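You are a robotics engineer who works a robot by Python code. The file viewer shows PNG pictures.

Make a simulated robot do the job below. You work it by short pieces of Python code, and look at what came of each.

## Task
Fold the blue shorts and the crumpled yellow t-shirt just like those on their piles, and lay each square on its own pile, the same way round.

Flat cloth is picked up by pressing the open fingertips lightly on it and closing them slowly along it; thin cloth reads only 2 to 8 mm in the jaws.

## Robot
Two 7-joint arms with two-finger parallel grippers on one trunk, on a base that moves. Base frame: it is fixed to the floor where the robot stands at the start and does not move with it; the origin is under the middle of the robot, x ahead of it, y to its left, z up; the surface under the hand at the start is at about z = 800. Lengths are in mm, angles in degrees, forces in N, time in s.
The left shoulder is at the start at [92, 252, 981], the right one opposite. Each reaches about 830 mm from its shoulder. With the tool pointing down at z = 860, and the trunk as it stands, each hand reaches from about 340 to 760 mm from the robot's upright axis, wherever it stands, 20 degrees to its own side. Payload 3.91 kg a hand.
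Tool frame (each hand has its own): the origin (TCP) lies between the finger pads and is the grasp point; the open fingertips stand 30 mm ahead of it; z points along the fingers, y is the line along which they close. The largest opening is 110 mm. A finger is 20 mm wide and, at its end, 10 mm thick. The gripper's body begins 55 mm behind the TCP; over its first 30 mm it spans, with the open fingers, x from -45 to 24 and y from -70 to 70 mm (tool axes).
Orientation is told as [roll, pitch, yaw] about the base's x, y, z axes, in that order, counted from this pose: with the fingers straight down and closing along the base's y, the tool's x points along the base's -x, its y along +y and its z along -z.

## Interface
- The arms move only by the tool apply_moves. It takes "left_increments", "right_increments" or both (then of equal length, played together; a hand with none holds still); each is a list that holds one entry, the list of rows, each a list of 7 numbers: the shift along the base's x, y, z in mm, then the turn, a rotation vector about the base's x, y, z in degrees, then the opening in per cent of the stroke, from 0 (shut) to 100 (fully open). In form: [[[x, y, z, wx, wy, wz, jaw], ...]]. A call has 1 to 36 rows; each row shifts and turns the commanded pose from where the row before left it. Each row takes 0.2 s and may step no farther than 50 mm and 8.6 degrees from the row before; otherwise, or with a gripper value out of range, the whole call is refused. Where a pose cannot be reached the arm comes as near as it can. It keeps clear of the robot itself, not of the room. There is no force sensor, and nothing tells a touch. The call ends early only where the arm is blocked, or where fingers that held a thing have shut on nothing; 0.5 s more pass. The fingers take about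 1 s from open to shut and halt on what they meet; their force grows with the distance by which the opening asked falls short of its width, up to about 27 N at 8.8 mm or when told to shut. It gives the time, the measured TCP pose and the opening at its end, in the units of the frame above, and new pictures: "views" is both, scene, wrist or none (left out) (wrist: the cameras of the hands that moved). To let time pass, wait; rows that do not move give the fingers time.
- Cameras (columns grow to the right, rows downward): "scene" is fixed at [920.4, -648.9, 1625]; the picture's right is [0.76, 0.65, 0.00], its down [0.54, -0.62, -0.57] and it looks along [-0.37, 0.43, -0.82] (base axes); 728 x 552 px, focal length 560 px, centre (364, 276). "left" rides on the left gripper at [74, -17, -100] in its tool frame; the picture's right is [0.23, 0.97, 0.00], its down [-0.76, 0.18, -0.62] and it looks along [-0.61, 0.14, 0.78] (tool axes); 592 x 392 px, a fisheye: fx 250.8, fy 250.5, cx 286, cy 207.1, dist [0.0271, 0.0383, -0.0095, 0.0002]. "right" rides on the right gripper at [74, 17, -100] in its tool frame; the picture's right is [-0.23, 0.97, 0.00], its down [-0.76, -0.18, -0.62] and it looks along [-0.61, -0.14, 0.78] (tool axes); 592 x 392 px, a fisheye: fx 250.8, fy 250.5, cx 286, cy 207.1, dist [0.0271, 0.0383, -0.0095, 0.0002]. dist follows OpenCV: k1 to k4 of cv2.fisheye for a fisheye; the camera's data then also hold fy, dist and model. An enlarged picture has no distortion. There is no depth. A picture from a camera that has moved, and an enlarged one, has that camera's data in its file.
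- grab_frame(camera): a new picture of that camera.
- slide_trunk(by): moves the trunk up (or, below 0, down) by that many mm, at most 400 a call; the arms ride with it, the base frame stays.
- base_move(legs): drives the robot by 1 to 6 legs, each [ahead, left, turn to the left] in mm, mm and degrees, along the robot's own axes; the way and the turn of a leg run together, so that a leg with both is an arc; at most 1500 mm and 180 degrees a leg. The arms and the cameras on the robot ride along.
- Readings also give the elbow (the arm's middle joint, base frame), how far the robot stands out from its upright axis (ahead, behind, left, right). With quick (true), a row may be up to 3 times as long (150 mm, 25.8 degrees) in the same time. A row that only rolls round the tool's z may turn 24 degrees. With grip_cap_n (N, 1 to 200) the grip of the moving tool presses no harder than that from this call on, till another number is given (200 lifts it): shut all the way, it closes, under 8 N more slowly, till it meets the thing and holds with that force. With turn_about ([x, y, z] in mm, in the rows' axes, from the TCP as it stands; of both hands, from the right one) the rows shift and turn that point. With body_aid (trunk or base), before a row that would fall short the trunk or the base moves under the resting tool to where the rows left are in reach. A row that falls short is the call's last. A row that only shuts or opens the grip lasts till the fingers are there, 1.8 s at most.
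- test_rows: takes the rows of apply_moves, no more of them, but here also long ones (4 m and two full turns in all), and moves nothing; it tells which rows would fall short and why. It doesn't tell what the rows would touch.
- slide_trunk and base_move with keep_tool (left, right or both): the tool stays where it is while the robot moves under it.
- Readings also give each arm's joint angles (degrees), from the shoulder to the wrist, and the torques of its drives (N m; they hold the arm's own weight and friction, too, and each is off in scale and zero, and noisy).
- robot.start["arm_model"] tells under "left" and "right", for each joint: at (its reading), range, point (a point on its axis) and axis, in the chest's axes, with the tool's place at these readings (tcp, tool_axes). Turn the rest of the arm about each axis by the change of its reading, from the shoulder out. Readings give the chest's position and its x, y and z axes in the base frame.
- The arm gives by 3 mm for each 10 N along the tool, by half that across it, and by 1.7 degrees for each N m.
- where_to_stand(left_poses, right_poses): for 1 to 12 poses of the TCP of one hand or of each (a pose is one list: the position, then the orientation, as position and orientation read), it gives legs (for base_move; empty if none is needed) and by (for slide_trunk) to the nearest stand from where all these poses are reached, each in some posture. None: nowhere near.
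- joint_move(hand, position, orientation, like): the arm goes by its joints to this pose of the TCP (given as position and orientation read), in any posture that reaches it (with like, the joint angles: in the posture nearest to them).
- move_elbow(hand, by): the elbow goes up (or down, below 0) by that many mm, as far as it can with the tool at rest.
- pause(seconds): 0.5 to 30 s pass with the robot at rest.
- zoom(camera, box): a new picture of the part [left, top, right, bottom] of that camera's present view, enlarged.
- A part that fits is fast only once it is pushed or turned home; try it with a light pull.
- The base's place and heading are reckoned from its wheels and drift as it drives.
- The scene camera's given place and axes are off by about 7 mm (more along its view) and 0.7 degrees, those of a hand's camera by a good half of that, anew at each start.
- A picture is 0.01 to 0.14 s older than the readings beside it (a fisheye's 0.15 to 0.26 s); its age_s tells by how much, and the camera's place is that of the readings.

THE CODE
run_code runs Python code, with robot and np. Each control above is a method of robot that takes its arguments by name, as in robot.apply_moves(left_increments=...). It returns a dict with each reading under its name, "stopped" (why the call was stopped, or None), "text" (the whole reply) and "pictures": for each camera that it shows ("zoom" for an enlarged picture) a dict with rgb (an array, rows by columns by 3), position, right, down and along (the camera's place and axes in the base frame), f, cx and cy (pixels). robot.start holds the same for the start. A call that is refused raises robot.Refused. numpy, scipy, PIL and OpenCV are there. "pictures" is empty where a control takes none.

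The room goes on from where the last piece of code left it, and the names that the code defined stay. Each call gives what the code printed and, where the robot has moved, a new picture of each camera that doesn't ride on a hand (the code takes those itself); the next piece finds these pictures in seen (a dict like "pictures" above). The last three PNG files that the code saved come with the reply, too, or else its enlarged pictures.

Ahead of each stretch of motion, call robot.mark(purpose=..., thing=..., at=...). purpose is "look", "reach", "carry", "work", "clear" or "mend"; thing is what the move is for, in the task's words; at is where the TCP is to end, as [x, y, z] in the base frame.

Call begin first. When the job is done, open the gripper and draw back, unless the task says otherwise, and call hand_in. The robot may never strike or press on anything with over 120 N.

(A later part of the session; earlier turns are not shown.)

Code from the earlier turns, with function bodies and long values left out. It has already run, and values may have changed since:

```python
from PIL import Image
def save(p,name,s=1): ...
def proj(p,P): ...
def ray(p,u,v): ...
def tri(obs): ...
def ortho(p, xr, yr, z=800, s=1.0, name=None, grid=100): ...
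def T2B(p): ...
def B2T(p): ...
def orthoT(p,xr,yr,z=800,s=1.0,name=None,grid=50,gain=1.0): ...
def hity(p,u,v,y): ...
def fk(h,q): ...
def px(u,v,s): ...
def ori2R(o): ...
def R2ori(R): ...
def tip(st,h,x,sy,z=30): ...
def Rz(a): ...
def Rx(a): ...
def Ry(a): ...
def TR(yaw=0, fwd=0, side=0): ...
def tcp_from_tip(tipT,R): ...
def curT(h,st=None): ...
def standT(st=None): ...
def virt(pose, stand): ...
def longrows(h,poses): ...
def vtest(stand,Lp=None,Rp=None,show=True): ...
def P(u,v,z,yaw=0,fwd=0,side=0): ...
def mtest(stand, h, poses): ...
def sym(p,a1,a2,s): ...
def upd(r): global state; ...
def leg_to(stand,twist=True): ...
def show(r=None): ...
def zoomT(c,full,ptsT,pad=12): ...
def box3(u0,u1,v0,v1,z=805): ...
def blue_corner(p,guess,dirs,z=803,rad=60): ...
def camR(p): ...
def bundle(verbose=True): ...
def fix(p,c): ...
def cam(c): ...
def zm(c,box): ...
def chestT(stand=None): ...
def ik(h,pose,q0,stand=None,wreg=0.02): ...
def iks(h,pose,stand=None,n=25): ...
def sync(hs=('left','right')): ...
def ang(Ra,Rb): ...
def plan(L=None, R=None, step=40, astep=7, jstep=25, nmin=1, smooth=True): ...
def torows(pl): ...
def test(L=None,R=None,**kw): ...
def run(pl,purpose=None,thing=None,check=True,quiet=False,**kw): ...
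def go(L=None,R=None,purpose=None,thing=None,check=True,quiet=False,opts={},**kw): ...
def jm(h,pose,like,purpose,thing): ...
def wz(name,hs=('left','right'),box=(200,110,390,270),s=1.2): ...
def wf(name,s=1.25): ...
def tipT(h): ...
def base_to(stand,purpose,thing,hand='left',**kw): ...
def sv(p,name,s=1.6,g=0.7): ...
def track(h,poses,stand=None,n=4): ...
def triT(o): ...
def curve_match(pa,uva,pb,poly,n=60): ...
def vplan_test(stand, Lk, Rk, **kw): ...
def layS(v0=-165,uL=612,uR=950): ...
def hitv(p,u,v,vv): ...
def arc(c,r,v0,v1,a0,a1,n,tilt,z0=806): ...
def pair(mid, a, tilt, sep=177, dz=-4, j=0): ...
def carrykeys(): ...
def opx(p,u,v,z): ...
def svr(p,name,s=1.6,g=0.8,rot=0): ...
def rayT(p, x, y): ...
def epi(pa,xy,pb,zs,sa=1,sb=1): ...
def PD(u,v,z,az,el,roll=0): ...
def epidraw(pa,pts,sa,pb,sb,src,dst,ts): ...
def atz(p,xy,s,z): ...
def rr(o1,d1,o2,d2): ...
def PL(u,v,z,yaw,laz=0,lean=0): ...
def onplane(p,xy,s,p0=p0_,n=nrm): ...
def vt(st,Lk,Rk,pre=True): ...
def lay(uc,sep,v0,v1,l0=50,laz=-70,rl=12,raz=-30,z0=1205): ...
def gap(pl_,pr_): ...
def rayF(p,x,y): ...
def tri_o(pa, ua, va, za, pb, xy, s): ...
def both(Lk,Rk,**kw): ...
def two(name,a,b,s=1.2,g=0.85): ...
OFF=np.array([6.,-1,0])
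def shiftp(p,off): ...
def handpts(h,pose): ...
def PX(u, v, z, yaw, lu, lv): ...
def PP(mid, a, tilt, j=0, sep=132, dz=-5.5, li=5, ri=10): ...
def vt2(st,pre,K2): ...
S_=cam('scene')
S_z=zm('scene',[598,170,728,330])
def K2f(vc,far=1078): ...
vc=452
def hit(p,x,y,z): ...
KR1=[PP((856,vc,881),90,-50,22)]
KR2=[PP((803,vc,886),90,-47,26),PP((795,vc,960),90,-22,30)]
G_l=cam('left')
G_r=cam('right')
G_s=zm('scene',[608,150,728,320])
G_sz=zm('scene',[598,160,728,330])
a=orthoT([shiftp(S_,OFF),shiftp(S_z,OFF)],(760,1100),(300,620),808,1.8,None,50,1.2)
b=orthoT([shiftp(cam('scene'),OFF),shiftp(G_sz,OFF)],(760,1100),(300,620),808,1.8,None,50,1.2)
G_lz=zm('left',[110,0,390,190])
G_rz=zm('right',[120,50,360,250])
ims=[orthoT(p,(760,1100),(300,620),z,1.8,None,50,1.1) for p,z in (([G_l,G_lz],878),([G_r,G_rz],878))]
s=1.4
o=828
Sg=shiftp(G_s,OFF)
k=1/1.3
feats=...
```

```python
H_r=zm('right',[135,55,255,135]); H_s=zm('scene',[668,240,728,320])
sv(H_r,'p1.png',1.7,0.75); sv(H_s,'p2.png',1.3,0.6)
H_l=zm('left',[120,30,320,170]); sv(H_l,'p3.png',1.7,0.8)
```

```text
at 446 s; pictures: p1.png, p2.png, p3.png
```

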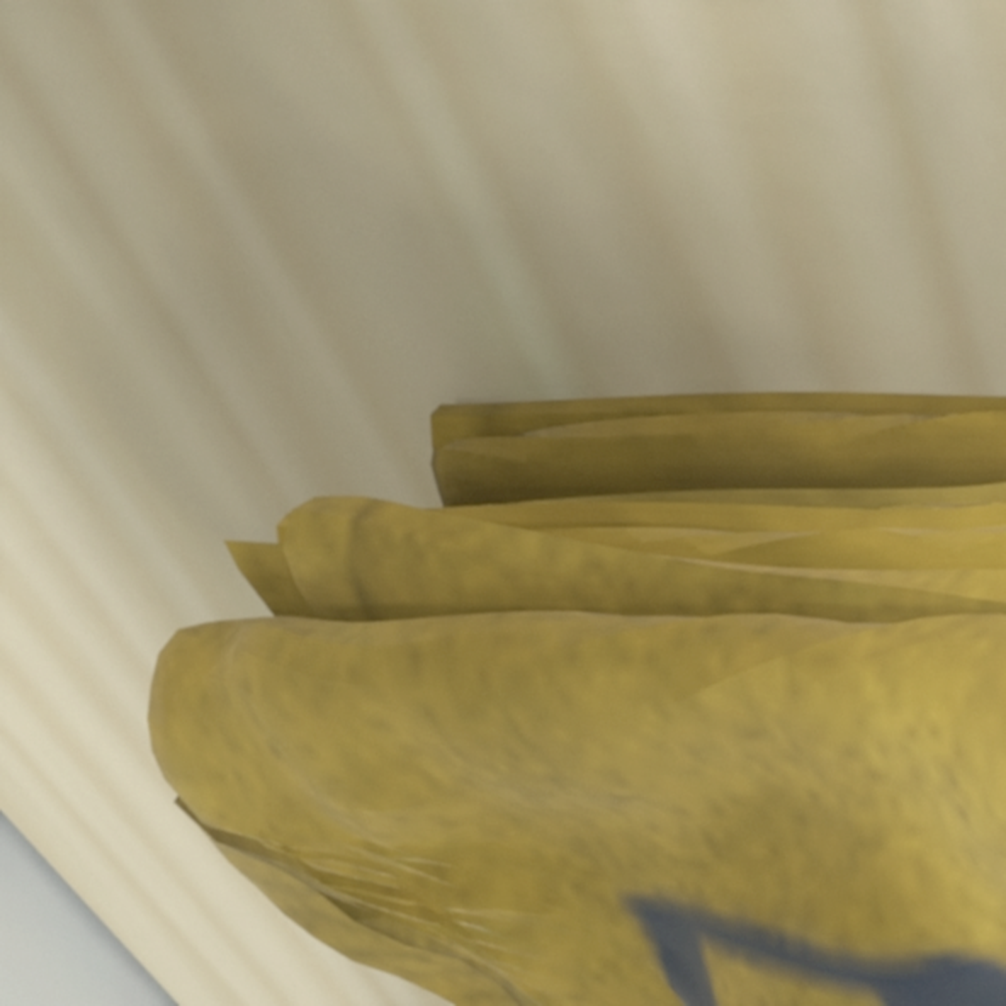

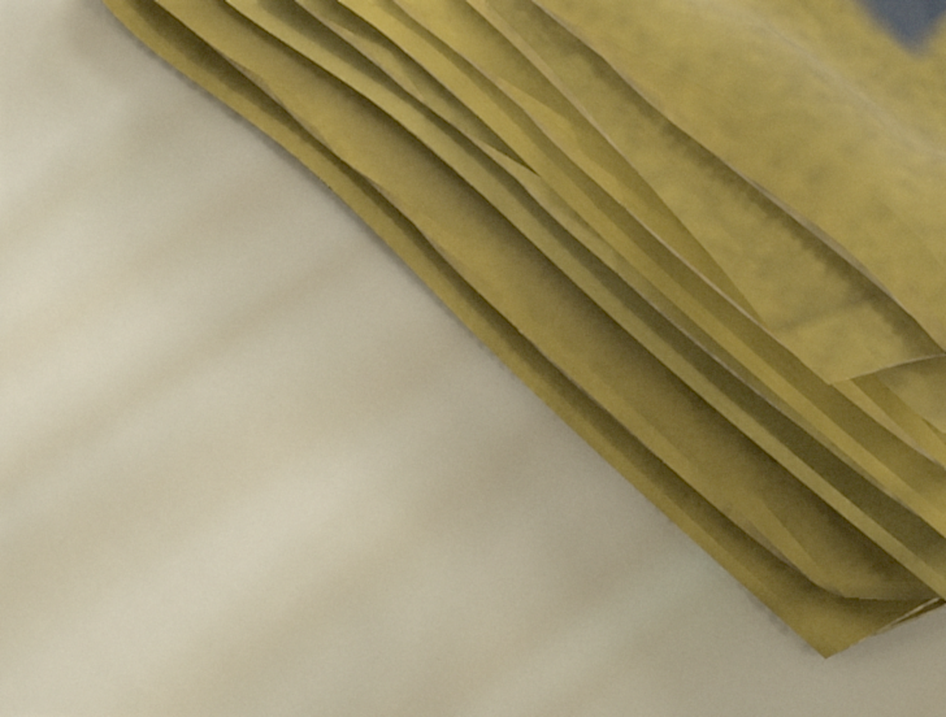

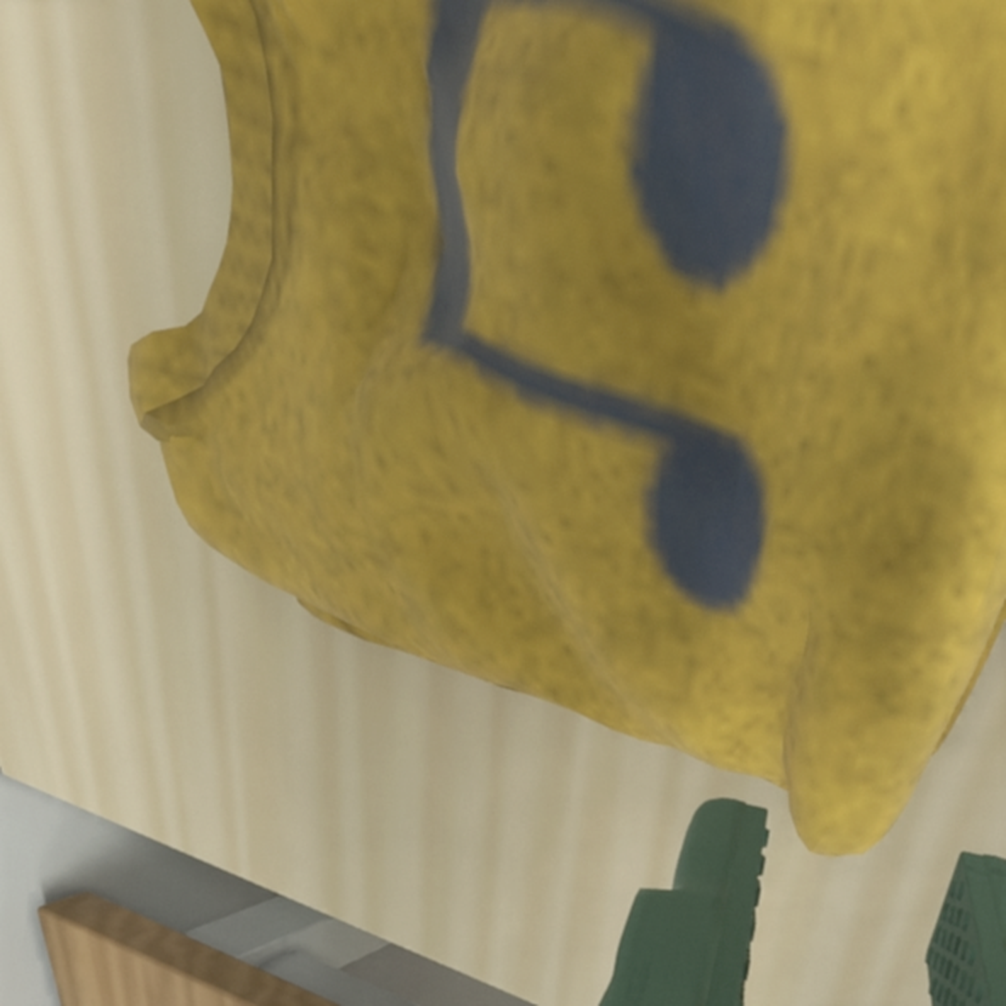

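```python
for cand in [PP((745,440,1050),90,-8,100,sep=220,dz=0,li=0,ri=0),PP((765,440,1060),90,-8,100,sep=220,dz=0,li=0,ri=0),PP((775,445,1060),90,-12,100,sep=180)]:
    print('gap',gap(cand[0][0],cand[1][0]))
    if test([cand[0]],[cand[1]],step=22,astep=5,jstep=15):
        r=go(L=[cand[0]],R=[cand[1]],purpose='clear',thing='yellow t-shirt',step=22,astep=5,jstep=15); break
J_l=cam('left'); J_r=cam('right')
two('p1.png',J_l,J_r)
J_lz=zm('left',[100,0,340,220]); J_rz=zm('right',[130,90,330,290])
ims=[orthoT(p,(760,1100),(300,620),z,1.8,None,50,1.1) for p,z in (([J_l,J_lz],882),([J_r,J_rz],882))]
Image.fromarray(np.hstack(ims)).save('p2.png')
```

```text
gap 80
7 rows: every row is in reach
448.1 left tip [ 744.6  549.4 1049.2] err [-0.4 -0.6 -0.8] 0.2 w 99.6 q [149.8, 41.2, -111.1, 126.2, -74.0, 76.6, -10.7] tq [13.4, -1.43, 7.93, -2.93]
448.1 right tip [ 744.9  329.6 1049.9] err [-0.1 -0.5 -0.1] 0.2 w 100.6 q [125.0, 25.2, -83.7, 117.3, 96.4, -95.2, 2.3] tq [10.2, -0.05, 7.52, -2.25]
at 448 s; pictures: scene, p1.png, p2.png
```

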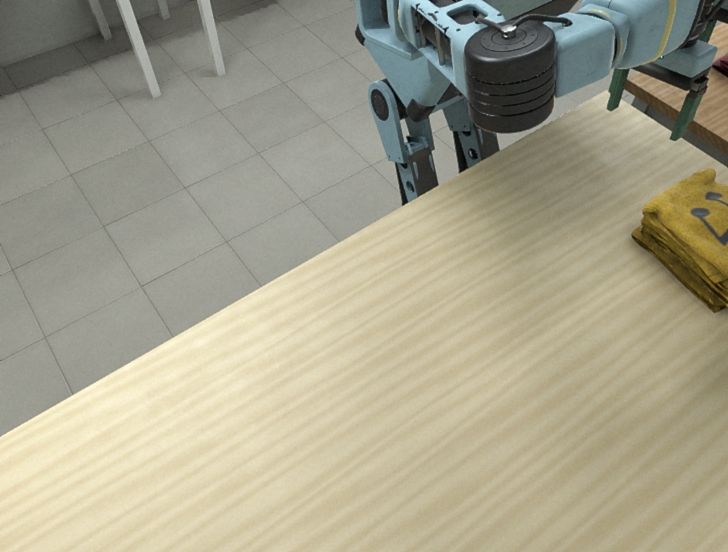

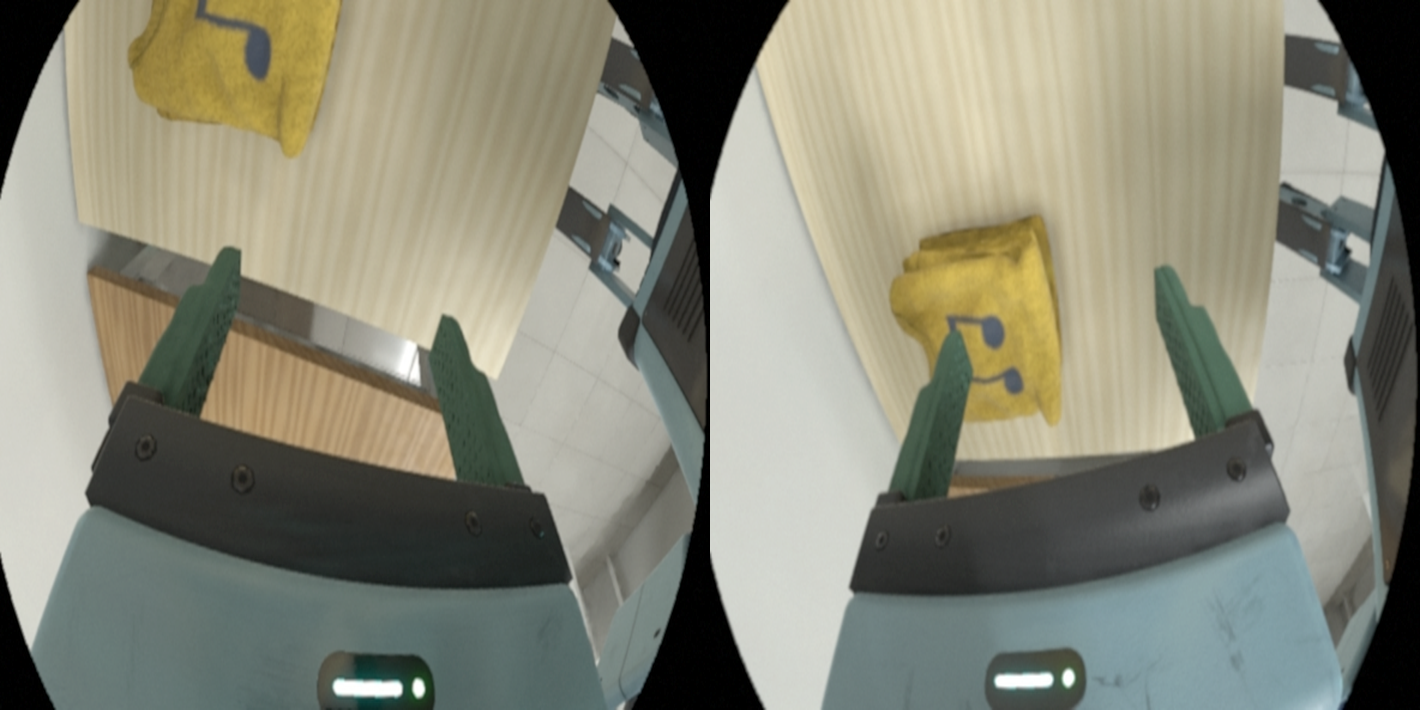

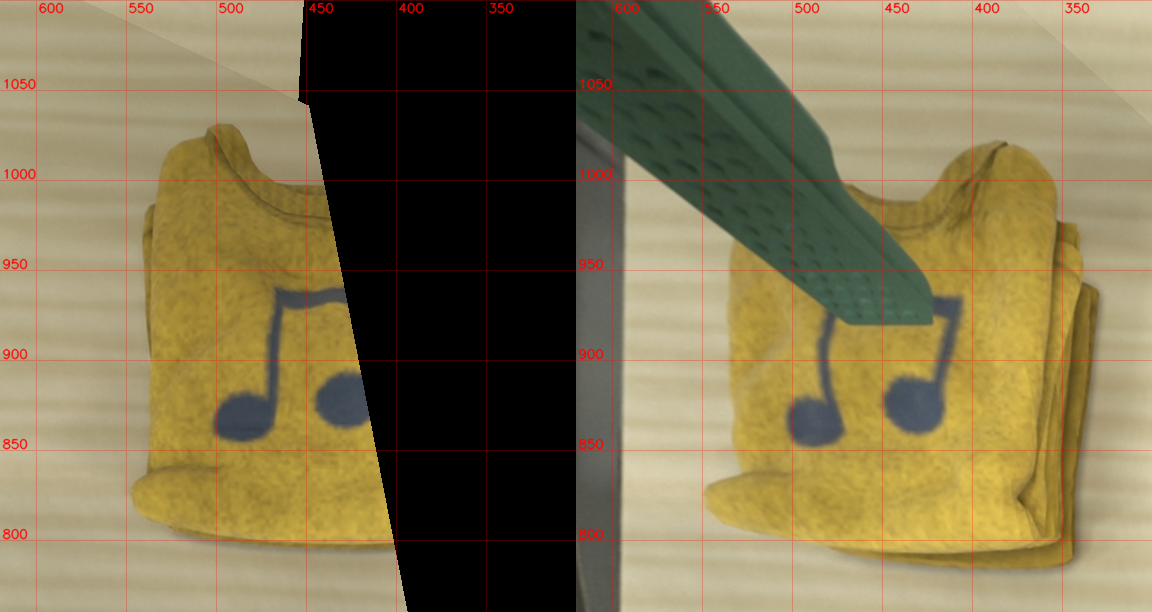

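Request:
hand_in()

```text
Handed in.
```

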